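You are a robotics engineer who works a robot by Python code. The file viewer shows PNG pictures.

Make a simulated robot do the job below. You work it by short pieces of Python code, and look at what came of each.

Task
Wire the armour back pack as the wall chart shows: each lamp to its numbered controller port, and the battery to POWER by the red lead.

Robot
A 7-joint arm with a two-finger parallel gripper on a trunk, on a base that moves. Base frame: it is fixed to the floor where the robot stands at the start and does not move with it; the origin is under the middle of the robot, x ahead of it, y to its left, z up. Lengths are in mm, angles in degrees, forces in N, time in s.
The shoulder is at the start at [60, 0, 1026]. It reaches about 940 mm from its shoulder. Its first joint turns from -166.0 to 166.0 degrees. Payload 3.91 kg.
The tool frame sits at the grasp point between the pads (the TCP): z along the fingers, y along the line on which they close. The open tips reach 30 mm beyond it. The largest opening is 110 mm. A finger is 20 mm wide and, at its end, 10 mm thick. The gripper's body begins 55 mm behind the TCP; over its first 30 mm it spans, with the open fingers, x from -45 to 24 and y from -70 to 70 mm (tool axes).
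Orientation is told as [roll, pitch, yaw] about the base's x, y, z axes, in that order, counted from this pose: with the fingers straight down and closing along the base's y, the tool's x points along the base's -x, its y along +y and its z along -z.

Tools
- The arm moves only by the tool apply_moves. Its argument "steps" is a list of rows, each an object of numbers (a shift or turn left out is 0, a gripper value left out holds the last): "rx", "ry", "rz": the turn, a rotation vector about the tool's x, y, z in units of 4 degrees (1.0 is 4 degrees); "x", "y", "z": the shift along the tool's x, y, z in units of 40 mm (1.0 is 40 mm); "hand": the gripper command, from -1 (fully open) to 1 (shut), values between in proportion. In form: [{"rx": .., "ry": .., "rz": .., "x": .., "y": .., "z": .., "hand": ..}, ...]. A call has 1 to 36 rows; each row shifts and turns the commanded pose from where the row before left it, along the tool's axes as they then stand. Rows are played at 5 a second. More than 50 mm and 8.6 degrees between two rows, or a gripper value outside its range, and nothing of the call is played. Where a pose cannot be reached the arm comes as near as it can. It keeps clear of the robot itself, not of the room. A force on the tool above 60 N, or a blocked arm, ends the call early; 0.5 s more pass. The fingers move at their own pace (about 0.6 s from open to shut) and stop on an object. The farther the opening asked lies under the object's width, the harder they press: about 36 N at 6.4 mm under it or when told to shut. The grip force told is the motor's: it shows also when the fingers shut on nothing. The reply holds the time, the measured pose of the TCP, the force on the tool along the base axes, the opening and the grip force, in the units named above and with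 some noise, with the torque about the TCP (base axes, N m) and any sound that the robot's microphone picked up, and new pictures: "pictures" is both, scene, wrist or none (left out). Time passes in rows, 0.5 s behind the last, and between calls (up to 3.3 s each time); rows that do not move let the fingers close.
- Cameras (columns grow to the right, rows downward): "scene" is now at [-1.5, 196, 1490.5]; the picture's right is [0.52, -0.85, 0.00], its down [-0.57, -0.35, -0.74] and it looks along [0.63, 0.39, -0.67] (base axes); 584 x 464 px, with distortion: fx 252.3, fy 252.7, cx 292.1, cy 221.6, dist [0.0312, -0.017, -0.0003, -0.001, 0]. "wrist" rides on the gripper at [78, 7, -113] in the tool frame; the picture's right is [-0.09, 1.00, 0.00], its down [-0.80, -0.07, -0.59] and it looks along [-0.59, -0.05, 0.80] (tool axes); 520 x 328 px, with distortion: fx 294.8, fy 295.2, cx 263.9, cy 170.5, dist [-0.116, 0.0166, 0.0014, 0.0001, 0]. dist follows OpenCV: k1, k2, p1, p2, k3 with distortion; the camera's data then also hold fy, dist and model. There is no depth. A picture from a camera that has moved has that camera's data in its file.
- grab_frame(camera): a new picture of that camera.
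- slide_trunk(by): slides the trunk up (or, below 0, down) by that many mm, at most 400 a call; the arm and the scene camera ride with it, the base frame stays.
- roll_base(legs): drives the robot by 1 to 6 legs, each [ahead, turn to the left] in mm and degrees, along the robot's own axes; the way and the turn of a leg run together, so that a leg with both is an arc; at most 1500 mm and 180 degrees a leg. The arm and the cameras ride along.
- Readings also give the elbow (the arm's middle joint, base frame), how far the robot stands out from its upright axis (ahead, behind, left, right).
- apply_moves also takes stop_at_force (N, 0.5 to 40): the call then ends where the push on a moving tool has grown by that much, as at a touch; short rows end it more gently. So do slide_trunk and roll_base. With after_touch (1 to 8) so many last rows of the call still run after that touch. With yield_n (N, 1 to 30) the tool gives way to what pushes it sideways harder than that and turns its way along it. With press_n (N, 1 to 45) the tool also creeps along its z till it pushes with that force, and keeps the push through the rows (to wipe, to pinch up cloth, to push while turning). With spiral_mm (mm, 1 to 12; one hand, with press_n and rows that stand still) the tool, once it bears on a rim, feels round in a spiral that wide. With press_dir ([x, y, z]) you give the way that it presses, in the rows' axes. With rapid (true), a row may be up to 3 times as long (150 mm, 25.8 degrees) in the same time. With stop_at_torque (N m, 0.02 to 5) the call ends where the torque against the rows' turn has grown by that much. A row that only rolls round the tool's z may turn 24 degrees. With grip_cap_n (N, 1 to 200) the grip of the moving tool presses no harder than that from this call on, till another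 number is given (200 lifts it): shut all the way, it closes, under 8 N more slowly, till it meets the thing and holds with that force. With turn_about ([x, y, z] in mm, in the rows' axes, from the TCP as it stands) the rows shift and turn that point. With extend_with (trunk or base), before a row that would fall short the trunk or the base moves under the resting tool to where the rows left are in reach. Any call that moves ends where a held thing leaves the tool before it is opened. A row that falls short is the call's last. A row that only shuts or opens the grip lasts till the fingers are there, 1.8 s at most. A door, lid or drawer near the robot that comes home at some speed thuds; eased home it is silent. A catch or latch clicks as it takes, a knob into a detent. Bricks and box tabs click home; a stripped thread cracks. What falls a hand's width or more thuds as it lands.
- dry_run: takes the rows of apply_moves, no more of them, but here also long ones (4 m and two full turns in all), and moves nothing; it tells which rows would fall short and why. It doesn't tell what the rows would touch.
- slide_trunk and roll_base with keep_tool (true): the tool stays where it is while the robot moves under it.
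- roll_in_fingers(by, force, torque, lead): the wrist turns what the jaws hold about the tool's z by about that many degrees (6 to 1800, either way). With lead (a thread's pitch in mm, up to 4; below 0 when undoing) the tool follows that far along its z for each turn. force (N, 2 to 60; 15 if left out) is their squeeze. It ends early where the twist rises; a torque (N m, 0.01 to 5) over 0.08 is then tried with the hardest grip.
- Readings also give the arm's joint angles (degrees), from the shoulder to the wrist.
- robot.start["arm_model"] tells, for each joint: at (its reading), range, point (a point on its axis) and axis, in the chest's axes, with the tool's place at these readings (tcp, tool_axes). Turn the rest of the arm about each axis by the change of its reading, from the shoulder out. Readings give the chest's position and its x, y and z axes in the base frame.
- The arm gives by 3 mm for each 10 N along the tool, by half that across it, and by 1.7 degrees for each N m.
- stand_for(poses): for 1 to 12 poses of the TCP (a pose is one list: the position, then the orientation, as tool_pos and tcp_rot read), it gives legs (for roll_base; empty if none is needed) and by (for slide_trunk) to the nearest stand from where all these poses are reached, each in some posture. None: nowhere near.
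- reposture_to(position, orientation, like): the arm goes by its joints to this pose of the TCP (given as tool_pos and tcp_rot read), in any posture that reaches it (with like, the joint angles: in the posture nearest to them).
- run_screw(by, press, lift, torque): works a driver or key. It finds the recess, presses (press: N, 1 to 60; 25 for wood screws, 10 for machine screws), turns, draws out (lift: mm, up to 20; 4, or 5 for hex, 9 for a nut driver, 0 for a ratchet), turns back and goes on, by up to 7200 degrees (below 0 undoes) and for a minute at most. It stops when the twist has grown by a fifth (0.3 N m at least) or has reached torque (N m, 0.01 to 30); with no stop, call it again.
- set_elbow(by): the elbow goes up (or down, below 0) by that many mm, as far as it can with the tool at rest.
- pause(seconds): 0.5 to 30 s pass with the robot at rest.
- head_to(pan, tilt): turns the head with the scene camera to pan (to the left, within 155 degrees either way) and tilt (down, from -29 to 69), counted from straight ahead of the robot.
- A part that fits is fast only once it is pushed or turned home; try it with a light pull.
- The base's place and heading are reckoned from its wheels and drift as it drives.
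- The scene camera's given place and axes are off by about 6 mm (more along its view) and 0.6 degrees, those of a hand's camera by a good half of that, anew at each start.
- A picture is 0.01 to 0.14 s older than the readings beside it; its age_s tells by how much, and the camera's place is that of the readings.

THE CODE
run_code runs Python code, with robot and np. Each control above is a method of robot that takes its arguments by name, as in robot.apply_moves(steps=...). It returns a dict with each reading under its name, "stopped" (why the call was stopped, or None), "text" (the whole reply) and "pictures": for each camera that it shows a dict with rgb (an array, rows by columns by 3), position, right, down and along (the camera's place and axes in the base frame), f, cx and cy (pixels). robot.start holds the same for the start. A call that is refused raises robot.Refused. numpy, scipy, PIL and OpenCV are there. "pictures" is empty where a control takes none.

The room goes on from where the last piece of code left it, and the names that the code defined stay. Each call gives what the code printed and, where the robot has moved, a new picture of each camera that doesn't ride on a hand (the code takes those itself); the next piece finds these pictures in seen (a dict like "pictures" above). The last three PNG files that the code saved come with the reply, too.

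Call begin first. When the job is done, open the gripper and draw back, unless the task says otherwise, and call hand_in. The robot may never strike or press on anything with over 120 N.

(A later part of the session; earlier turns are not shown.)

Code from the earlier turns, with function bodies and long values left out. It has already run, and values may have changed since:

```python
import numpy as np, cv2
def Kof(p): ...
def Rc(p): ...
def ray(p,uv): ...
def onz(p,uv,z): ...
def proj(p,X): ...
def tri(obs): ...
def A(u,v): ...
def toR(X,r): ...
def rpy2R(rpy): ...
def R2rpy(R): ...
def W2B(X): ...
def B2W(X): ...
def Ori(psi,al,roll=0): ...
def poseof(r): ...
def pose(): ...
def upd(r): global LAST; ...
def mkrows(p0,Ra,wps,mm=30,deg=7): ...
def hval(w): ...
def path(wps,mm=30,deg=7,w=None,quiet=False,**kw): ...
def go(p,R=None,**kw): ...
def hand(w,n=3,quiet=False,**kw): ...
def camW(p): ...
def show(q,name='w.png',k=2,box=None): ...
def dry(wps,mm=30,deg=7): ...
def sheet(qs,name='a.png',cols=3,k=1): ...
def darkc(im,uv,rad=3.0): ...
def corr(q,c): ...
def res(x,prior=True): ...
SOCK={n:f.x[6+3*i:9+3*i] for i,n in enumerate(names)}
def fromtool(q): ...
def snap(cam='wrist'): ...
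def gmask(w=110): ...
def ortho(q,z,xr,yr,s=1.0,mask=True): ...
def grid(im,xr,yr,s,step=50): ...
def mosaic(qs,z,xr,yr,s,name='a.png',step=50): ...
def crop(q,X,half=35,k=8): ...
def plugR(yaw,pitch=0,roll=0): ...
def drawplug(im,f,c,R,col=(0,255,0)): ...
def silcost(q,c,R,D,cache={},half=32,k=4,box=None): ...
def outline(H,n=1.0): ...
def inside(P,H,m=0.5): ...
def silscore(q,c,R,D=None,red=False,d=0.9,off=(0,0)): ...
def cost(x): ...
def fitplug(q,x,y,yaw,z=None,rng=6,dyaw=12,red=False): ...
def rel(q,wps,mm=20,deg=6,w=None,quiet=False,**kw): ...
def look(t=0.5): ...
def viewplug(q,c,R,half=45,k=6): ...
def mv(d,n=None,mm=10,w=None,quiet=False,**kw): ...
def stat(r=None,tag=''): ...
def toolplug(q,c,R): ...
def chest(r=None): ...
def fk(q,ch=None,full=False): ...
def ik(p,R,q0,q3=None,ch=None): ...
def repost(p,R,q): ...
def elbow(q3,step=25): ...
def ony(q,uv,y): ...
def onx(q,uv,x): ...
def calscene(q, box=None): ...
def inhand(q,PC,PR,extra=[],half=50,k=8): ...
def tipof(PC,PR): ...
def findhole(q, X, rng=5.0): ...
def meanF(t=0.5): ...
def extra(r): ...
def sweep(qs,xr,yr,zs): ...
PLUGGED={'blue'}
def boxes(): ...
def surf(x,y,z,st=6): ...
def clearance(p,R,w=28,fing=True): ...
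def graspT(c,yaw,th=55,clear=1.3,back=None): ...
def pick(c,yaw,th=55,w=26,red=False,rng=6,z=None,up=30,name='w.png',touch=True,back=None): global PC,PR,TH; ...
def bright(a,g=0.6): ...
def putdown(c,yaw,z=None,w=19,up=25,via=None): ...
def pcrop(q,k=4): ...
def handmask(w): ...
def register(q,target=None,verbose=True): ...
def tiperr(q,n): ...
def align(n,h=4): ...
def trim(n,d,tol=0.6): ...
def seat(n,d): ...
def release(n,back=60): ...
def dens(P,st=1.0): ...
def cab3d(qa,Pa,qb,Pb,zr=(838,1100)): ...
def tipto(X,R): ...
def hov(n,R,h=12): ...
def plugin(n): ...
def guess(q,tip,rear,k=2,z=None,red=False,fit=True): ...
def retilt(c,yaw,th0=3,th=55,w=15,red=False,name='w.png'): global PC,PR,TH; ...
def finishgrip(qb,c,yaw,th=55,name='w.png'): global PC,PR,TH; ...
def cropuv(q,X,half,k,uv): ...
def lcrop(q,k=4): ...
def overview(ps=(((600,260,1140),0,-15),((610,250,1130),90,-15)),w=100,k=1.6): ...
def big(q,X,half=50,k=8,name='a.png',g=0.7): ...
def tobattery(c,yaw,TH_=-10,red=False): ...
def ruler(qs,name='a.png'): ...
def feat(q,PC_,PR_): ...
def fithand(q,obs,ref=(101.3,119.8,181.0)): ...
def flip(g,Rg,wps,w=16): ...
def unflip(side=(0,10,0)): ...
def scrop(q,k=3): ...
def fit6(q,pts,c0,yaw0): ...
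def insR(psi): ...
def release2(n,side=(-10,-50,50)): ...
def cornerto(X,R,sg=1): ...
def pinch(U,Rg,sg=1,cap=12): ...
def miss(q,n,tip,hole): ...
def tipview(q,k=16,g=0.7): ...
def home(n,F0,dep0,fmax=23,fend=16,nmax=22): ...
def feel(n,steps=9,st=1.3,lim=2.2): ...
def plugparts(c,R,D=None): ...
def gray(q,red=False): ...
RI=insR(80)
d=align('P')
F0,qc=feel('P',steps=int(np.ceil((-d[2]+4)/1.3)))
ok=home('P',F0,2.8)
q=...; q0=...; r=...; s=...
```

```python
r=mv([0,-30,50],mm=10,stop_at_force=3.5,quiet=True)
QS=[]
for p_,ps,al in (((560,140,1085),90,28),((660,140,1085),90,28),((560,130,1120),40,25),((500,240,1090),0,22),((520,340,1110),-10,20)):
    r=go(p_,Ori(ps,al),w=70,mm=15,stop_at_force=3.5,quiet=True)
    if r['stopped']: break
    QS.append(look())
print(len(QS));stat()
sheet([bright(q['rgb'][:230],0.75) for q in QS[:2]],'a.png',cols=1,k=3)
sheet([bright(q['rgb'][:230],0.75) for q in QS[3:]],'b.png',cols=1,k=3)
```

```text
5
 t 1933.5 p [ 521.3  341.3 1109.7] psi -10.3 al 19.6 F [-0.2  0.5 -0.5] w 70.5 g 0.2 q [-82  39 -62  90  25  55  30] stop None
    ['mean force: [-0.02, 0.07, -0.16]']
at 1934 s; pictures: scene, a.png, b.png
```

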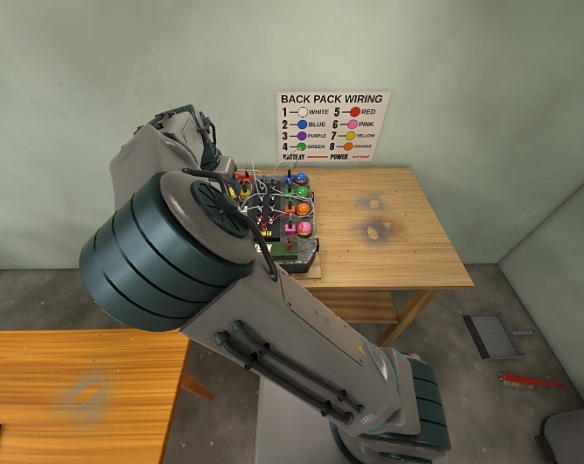

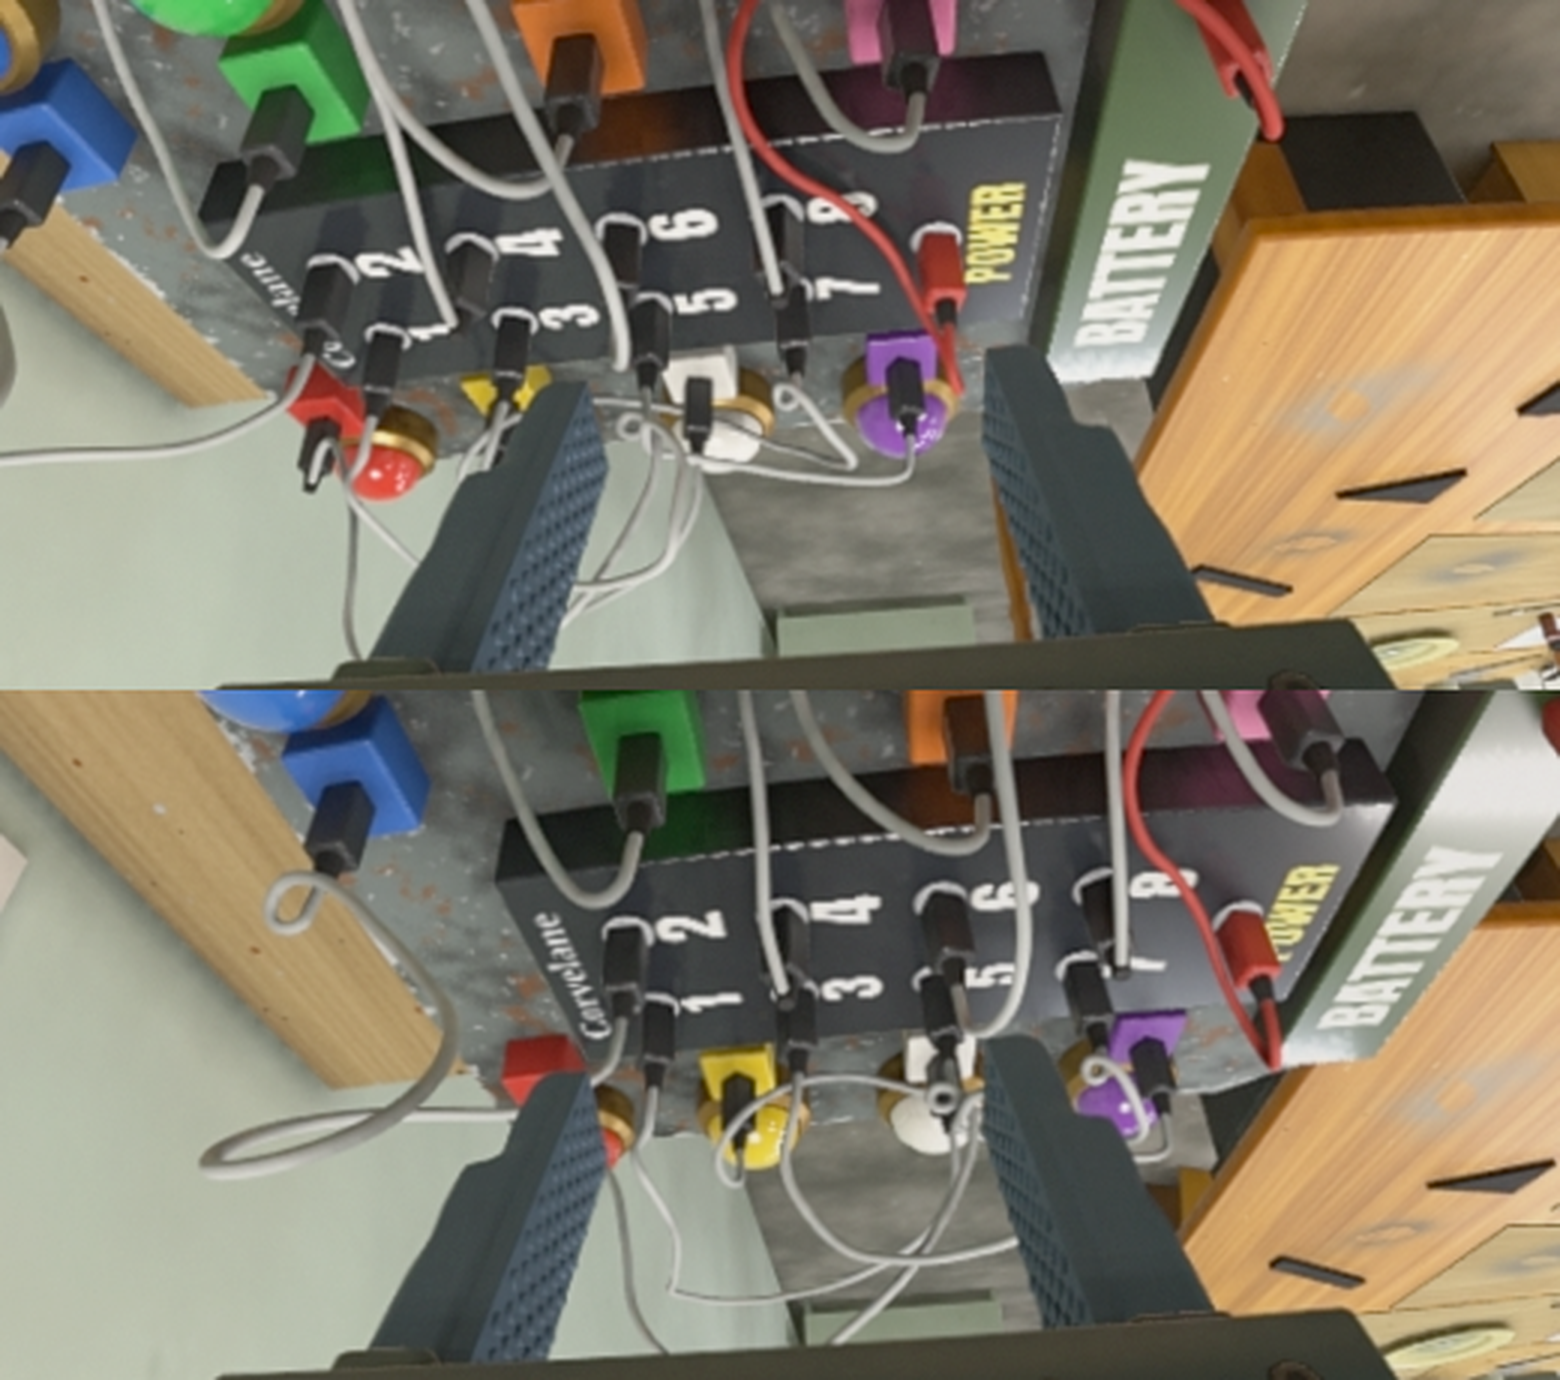

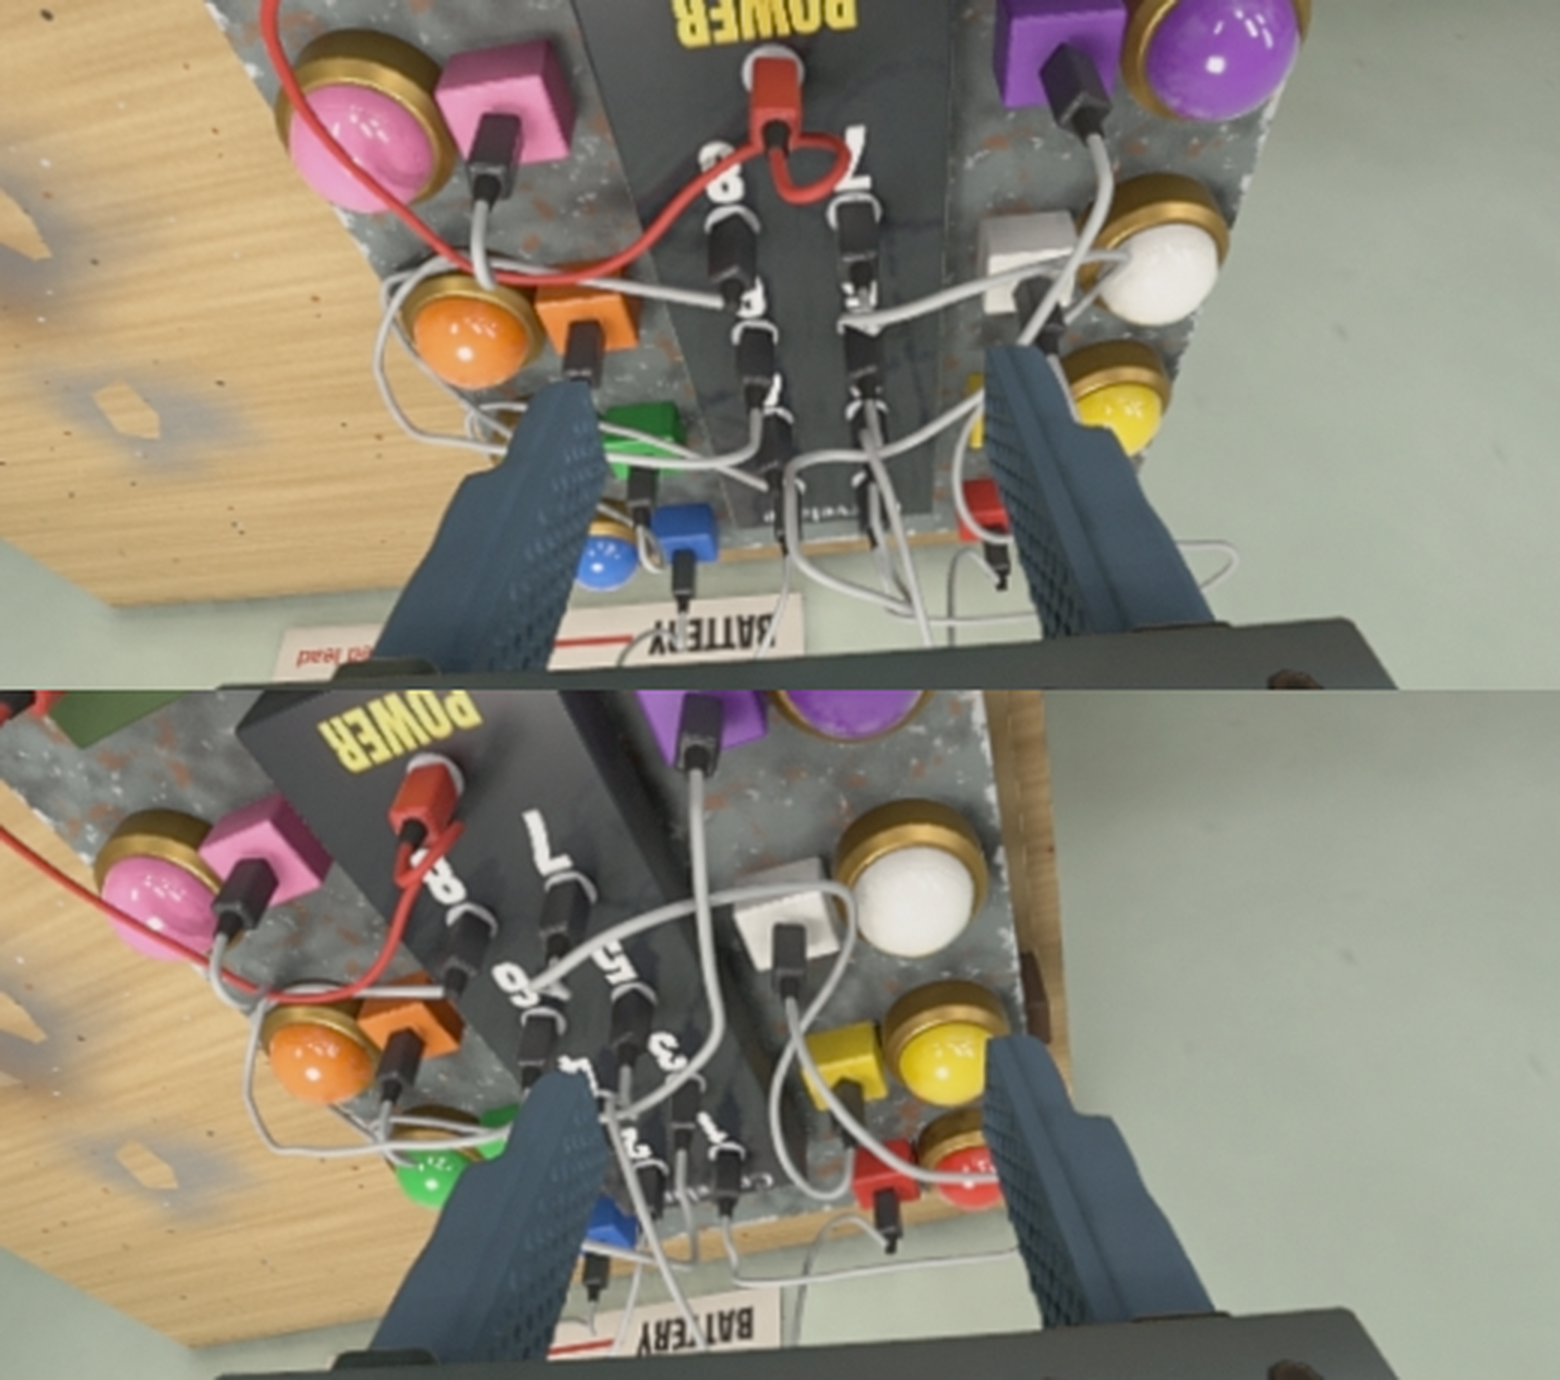

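```python
r=path([((510,240,1160),Ori(0,15)),((540,60,1170),Ori(0,10)),((520,-200,1120),Ori(0,0))],mm=25,w=100)
def tile(q,n,half=22,k=7):
    im=bright(crop(q,SOCK[n]+[0,0,10],half,k)[0],0.65)[::-1,::-1].copy();cv2.putText(im,n,(4,22),0,.7,(255,255,0),2);return im
ports=['p1','p2','p3','p4','p5','p6','p7','p8','P']
sheet([tile(QS[i],n) for i in(0,1) for n in ports+['bat']],'a.png',cols=5)
lam=['white','blue','purple','green','red','pink','yellow','orange']
sheet([tile(QS[i],n) for i,n in zip((4,1,3,1,4,3,4,0),lam)]+[tile(QS[i],n) for i,n in zip((0,3,0,0,3,4,1,2),lam)],'b.png',cols=4)
s=snap('scene');sheet([cv2.resize(s['rgb'][80:300,190:400],None,fx=5,fy=5,interpolation=cv2.INTER_CUBIC)],'s.png',cols=1)
```

```text
t 1938.8 p [ 517.  -198.7 1119.3] psi 0.1 al 0.3 F [-0.4 -0.8  0.1] w 100.7 g 0.0 q [-18  30 -58  95  27  70 -46] stop None
at 1939 s; pictures: scene, a.png, b.png, s.png
```

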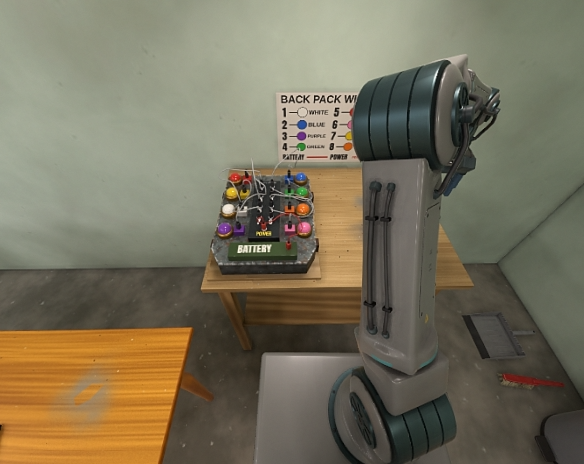

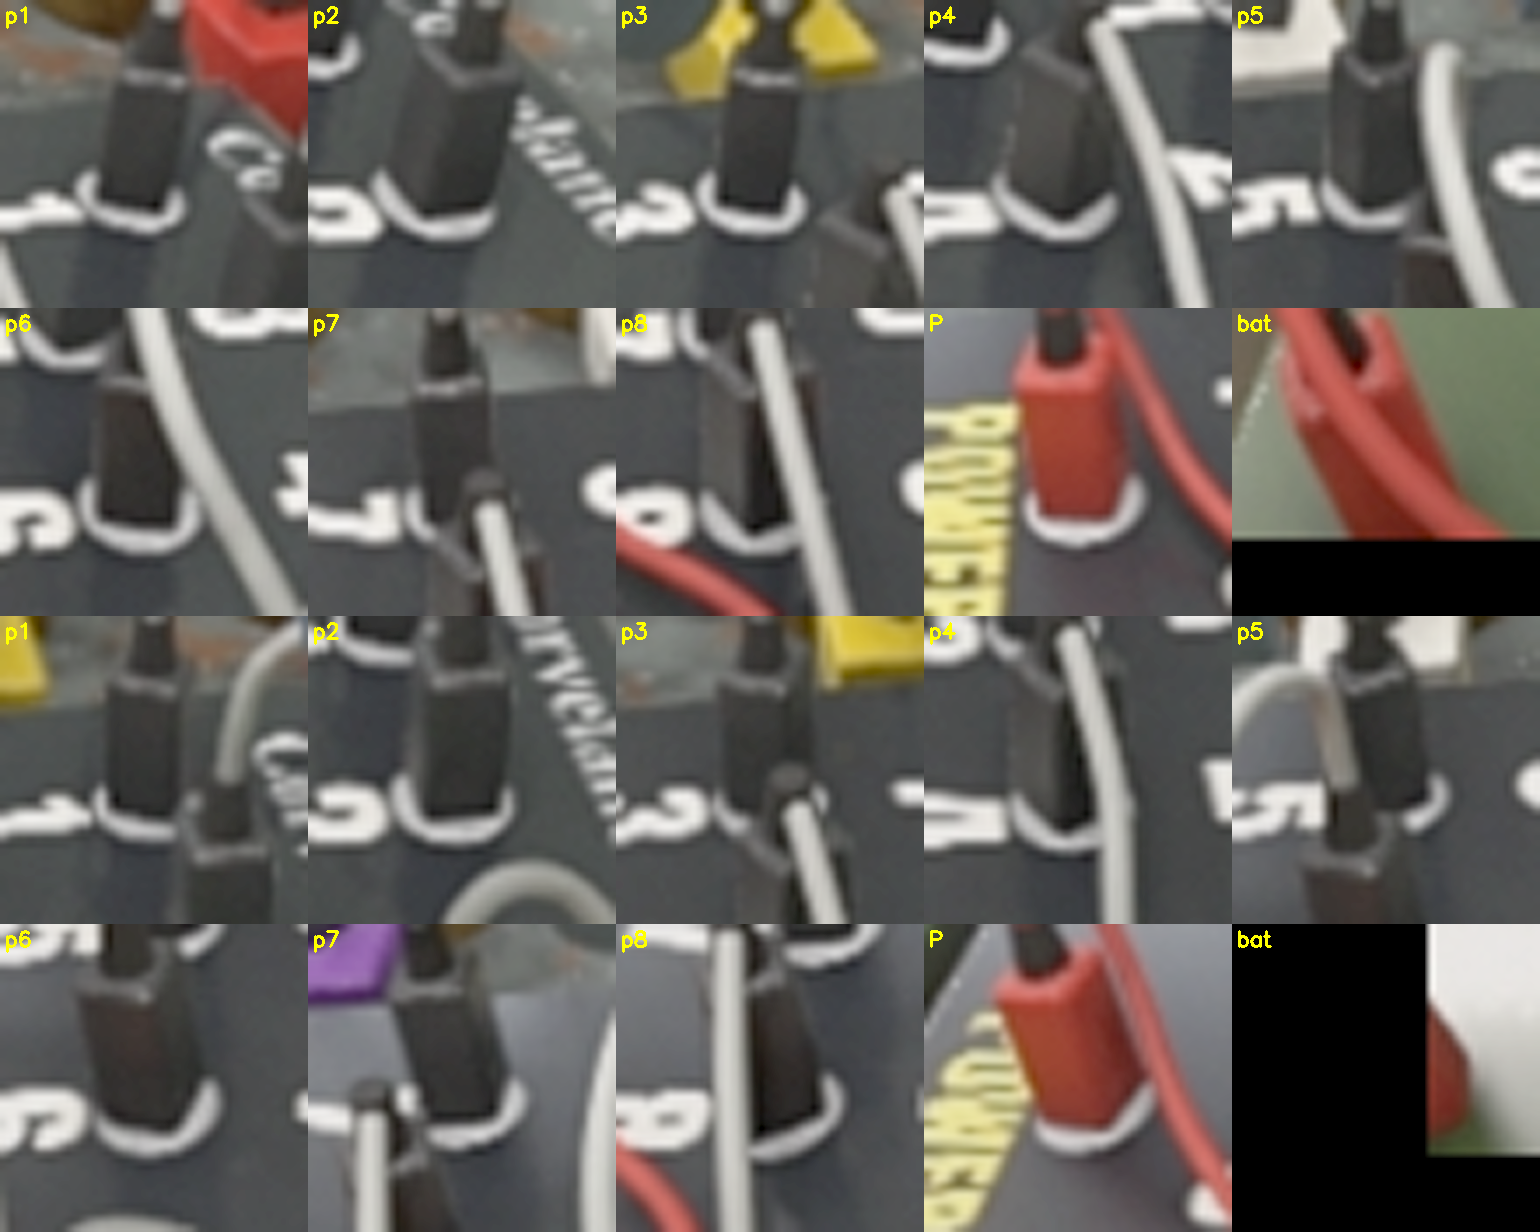

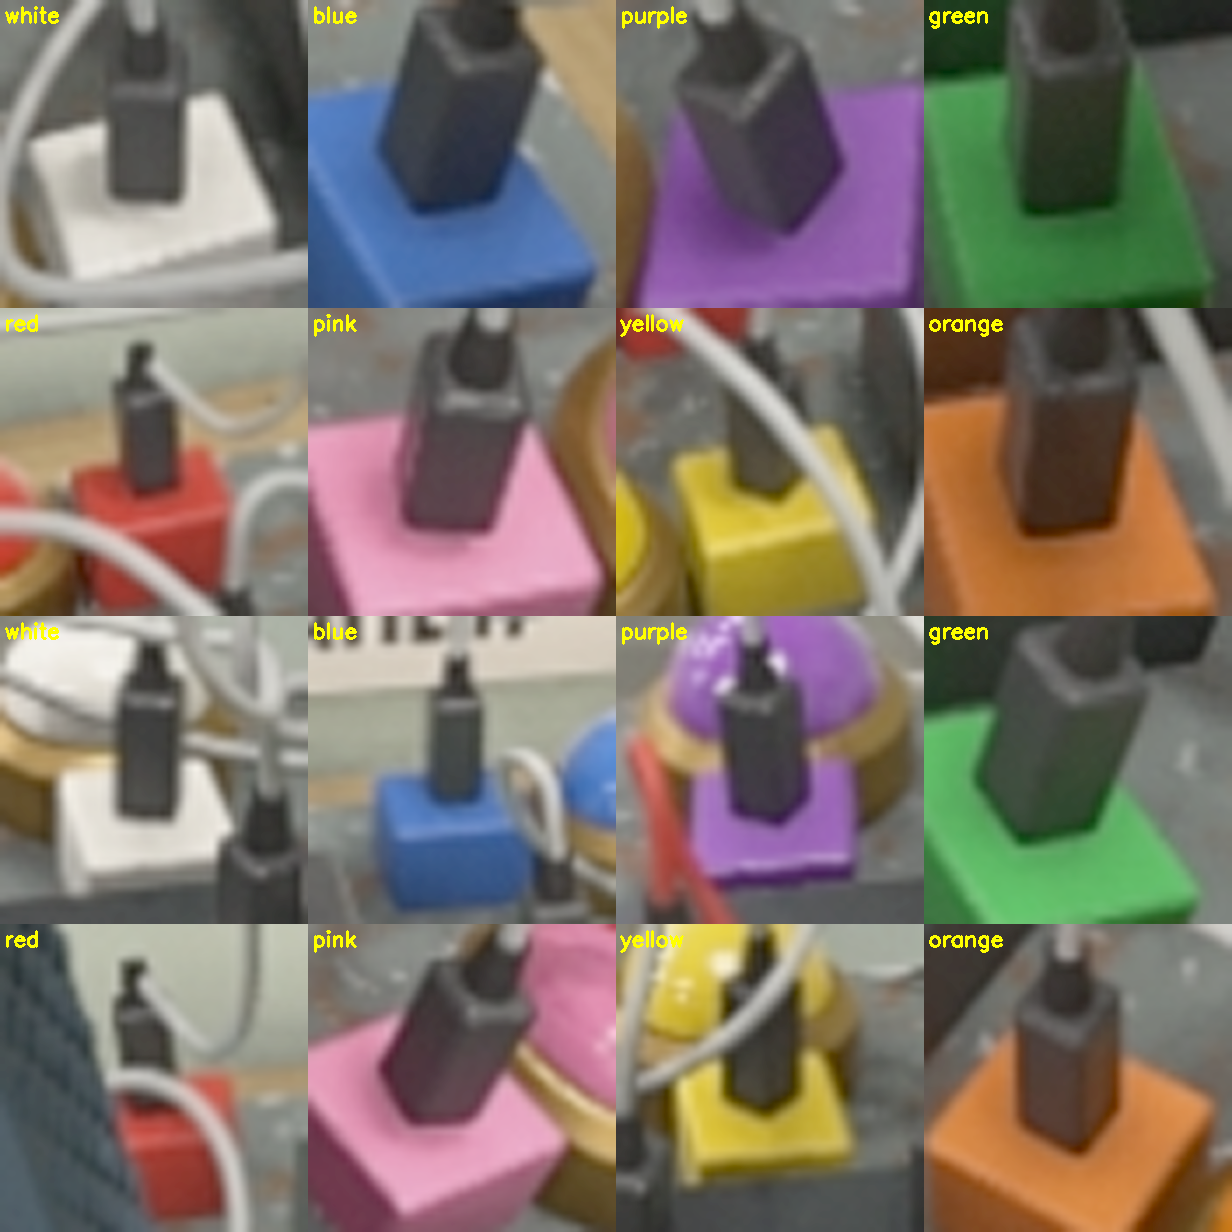

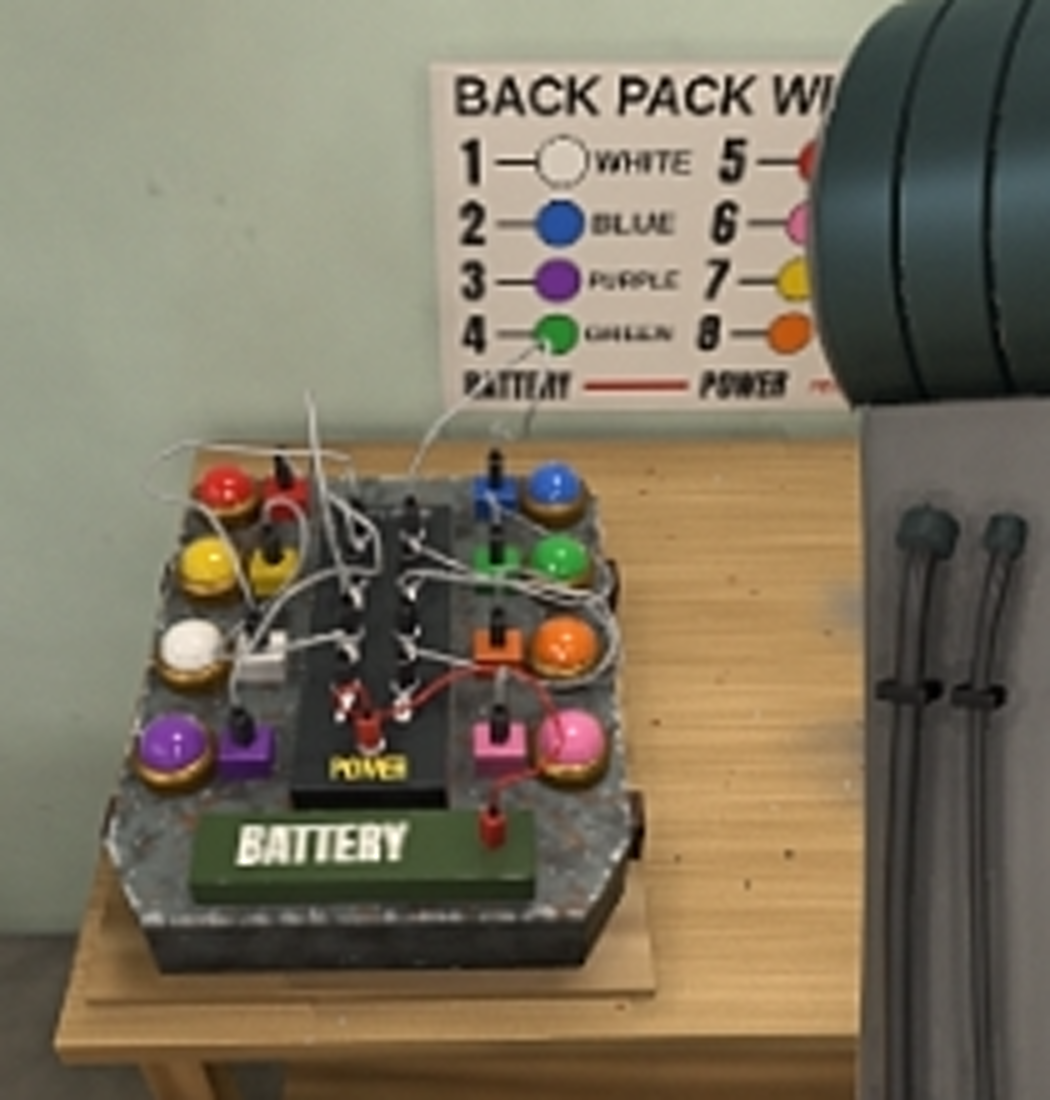

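```python
r=path([((500,0,1110),Ori(50,10)),((455,105,1065),Ori(85,18))],mm=20,w=60,stop_at_force=4);q=look()
big(q,SOCK['bat']+[0,0,10],half=45,k=9,name='a.png',g=0.75)
r=path([((490,0,1130),Ori(50,5)),((480,-230,1130),Ori(0,0))],mm=25,w=110)
upd(robot.pause(seconds=3));stat()
s=snap('scene');show(s,'s.png',2)
```

```text
t 1952.0 p [ 458.5  102.2 1066.4] psi 84.7 al 18.0 F [-0.4  0.8 -0.6] w 60.5 g 0.1 q [ -36   12  -34  120   32   52 -102] stop None
 t 1956.2 p [ 477.6 -226.7 1131.6] psi 0.2 al 0.2 F [0.4 0.4 0.2] w 109.6 g 0.1 q [-17  26 -60  99  24  69 -49] stop None
 t 1959.2 p [ 477.4 -226.9 1131.7] psi 0.2 al 0.2 F [ 0.3 -1.3 -1. ] w 109.6 g 0.0 q [-17  26 -60  99  24  69 -49] stop None
    ['mean force: [-0.03, 0.01, -0.01]']
at 1959 s; pictures: scene, a.png, s.png
```

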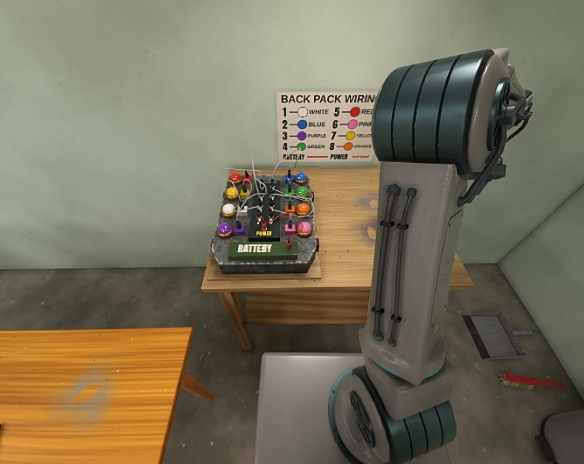

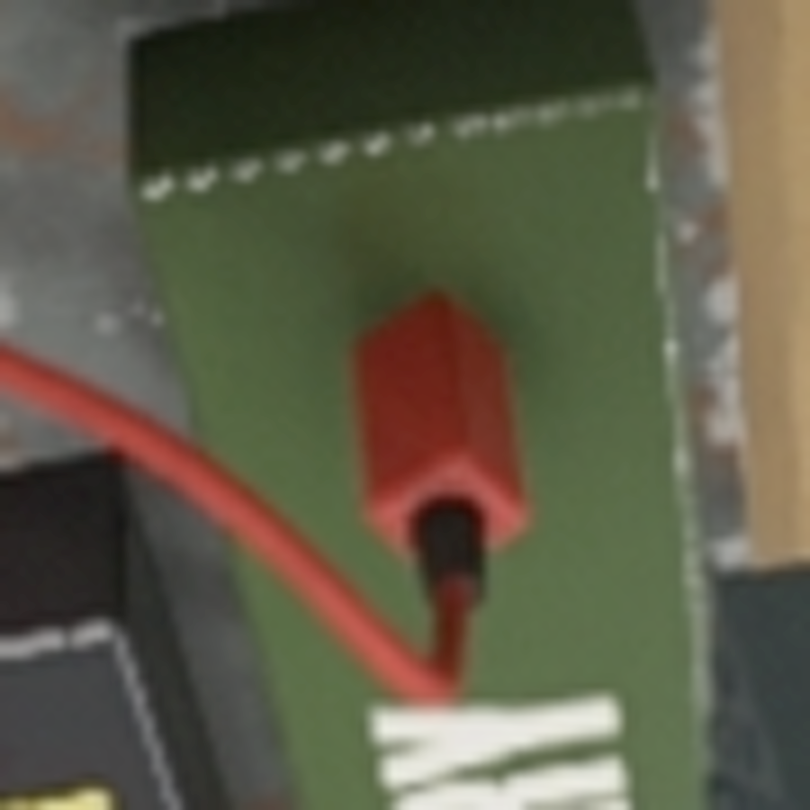

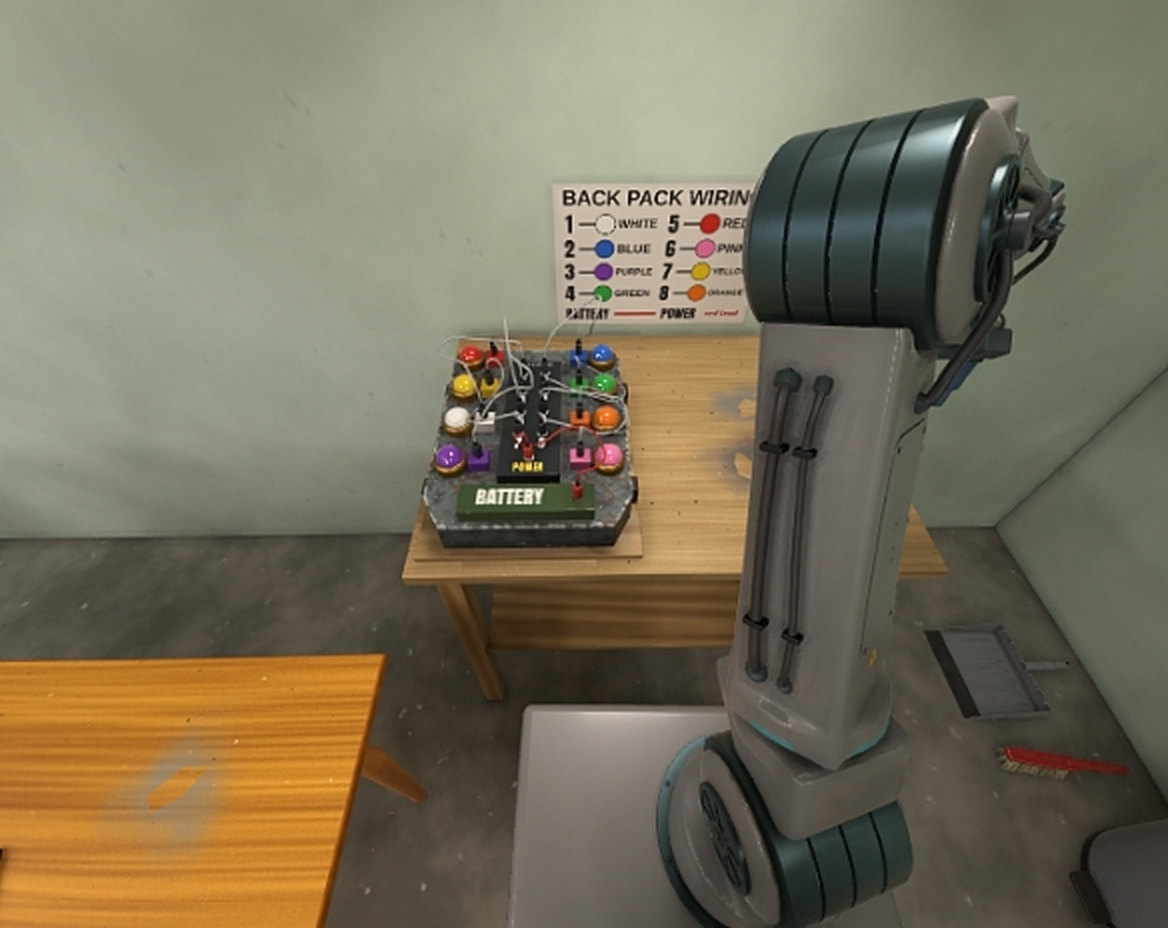

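Request:
hand_in()

```text
Handed in.
```

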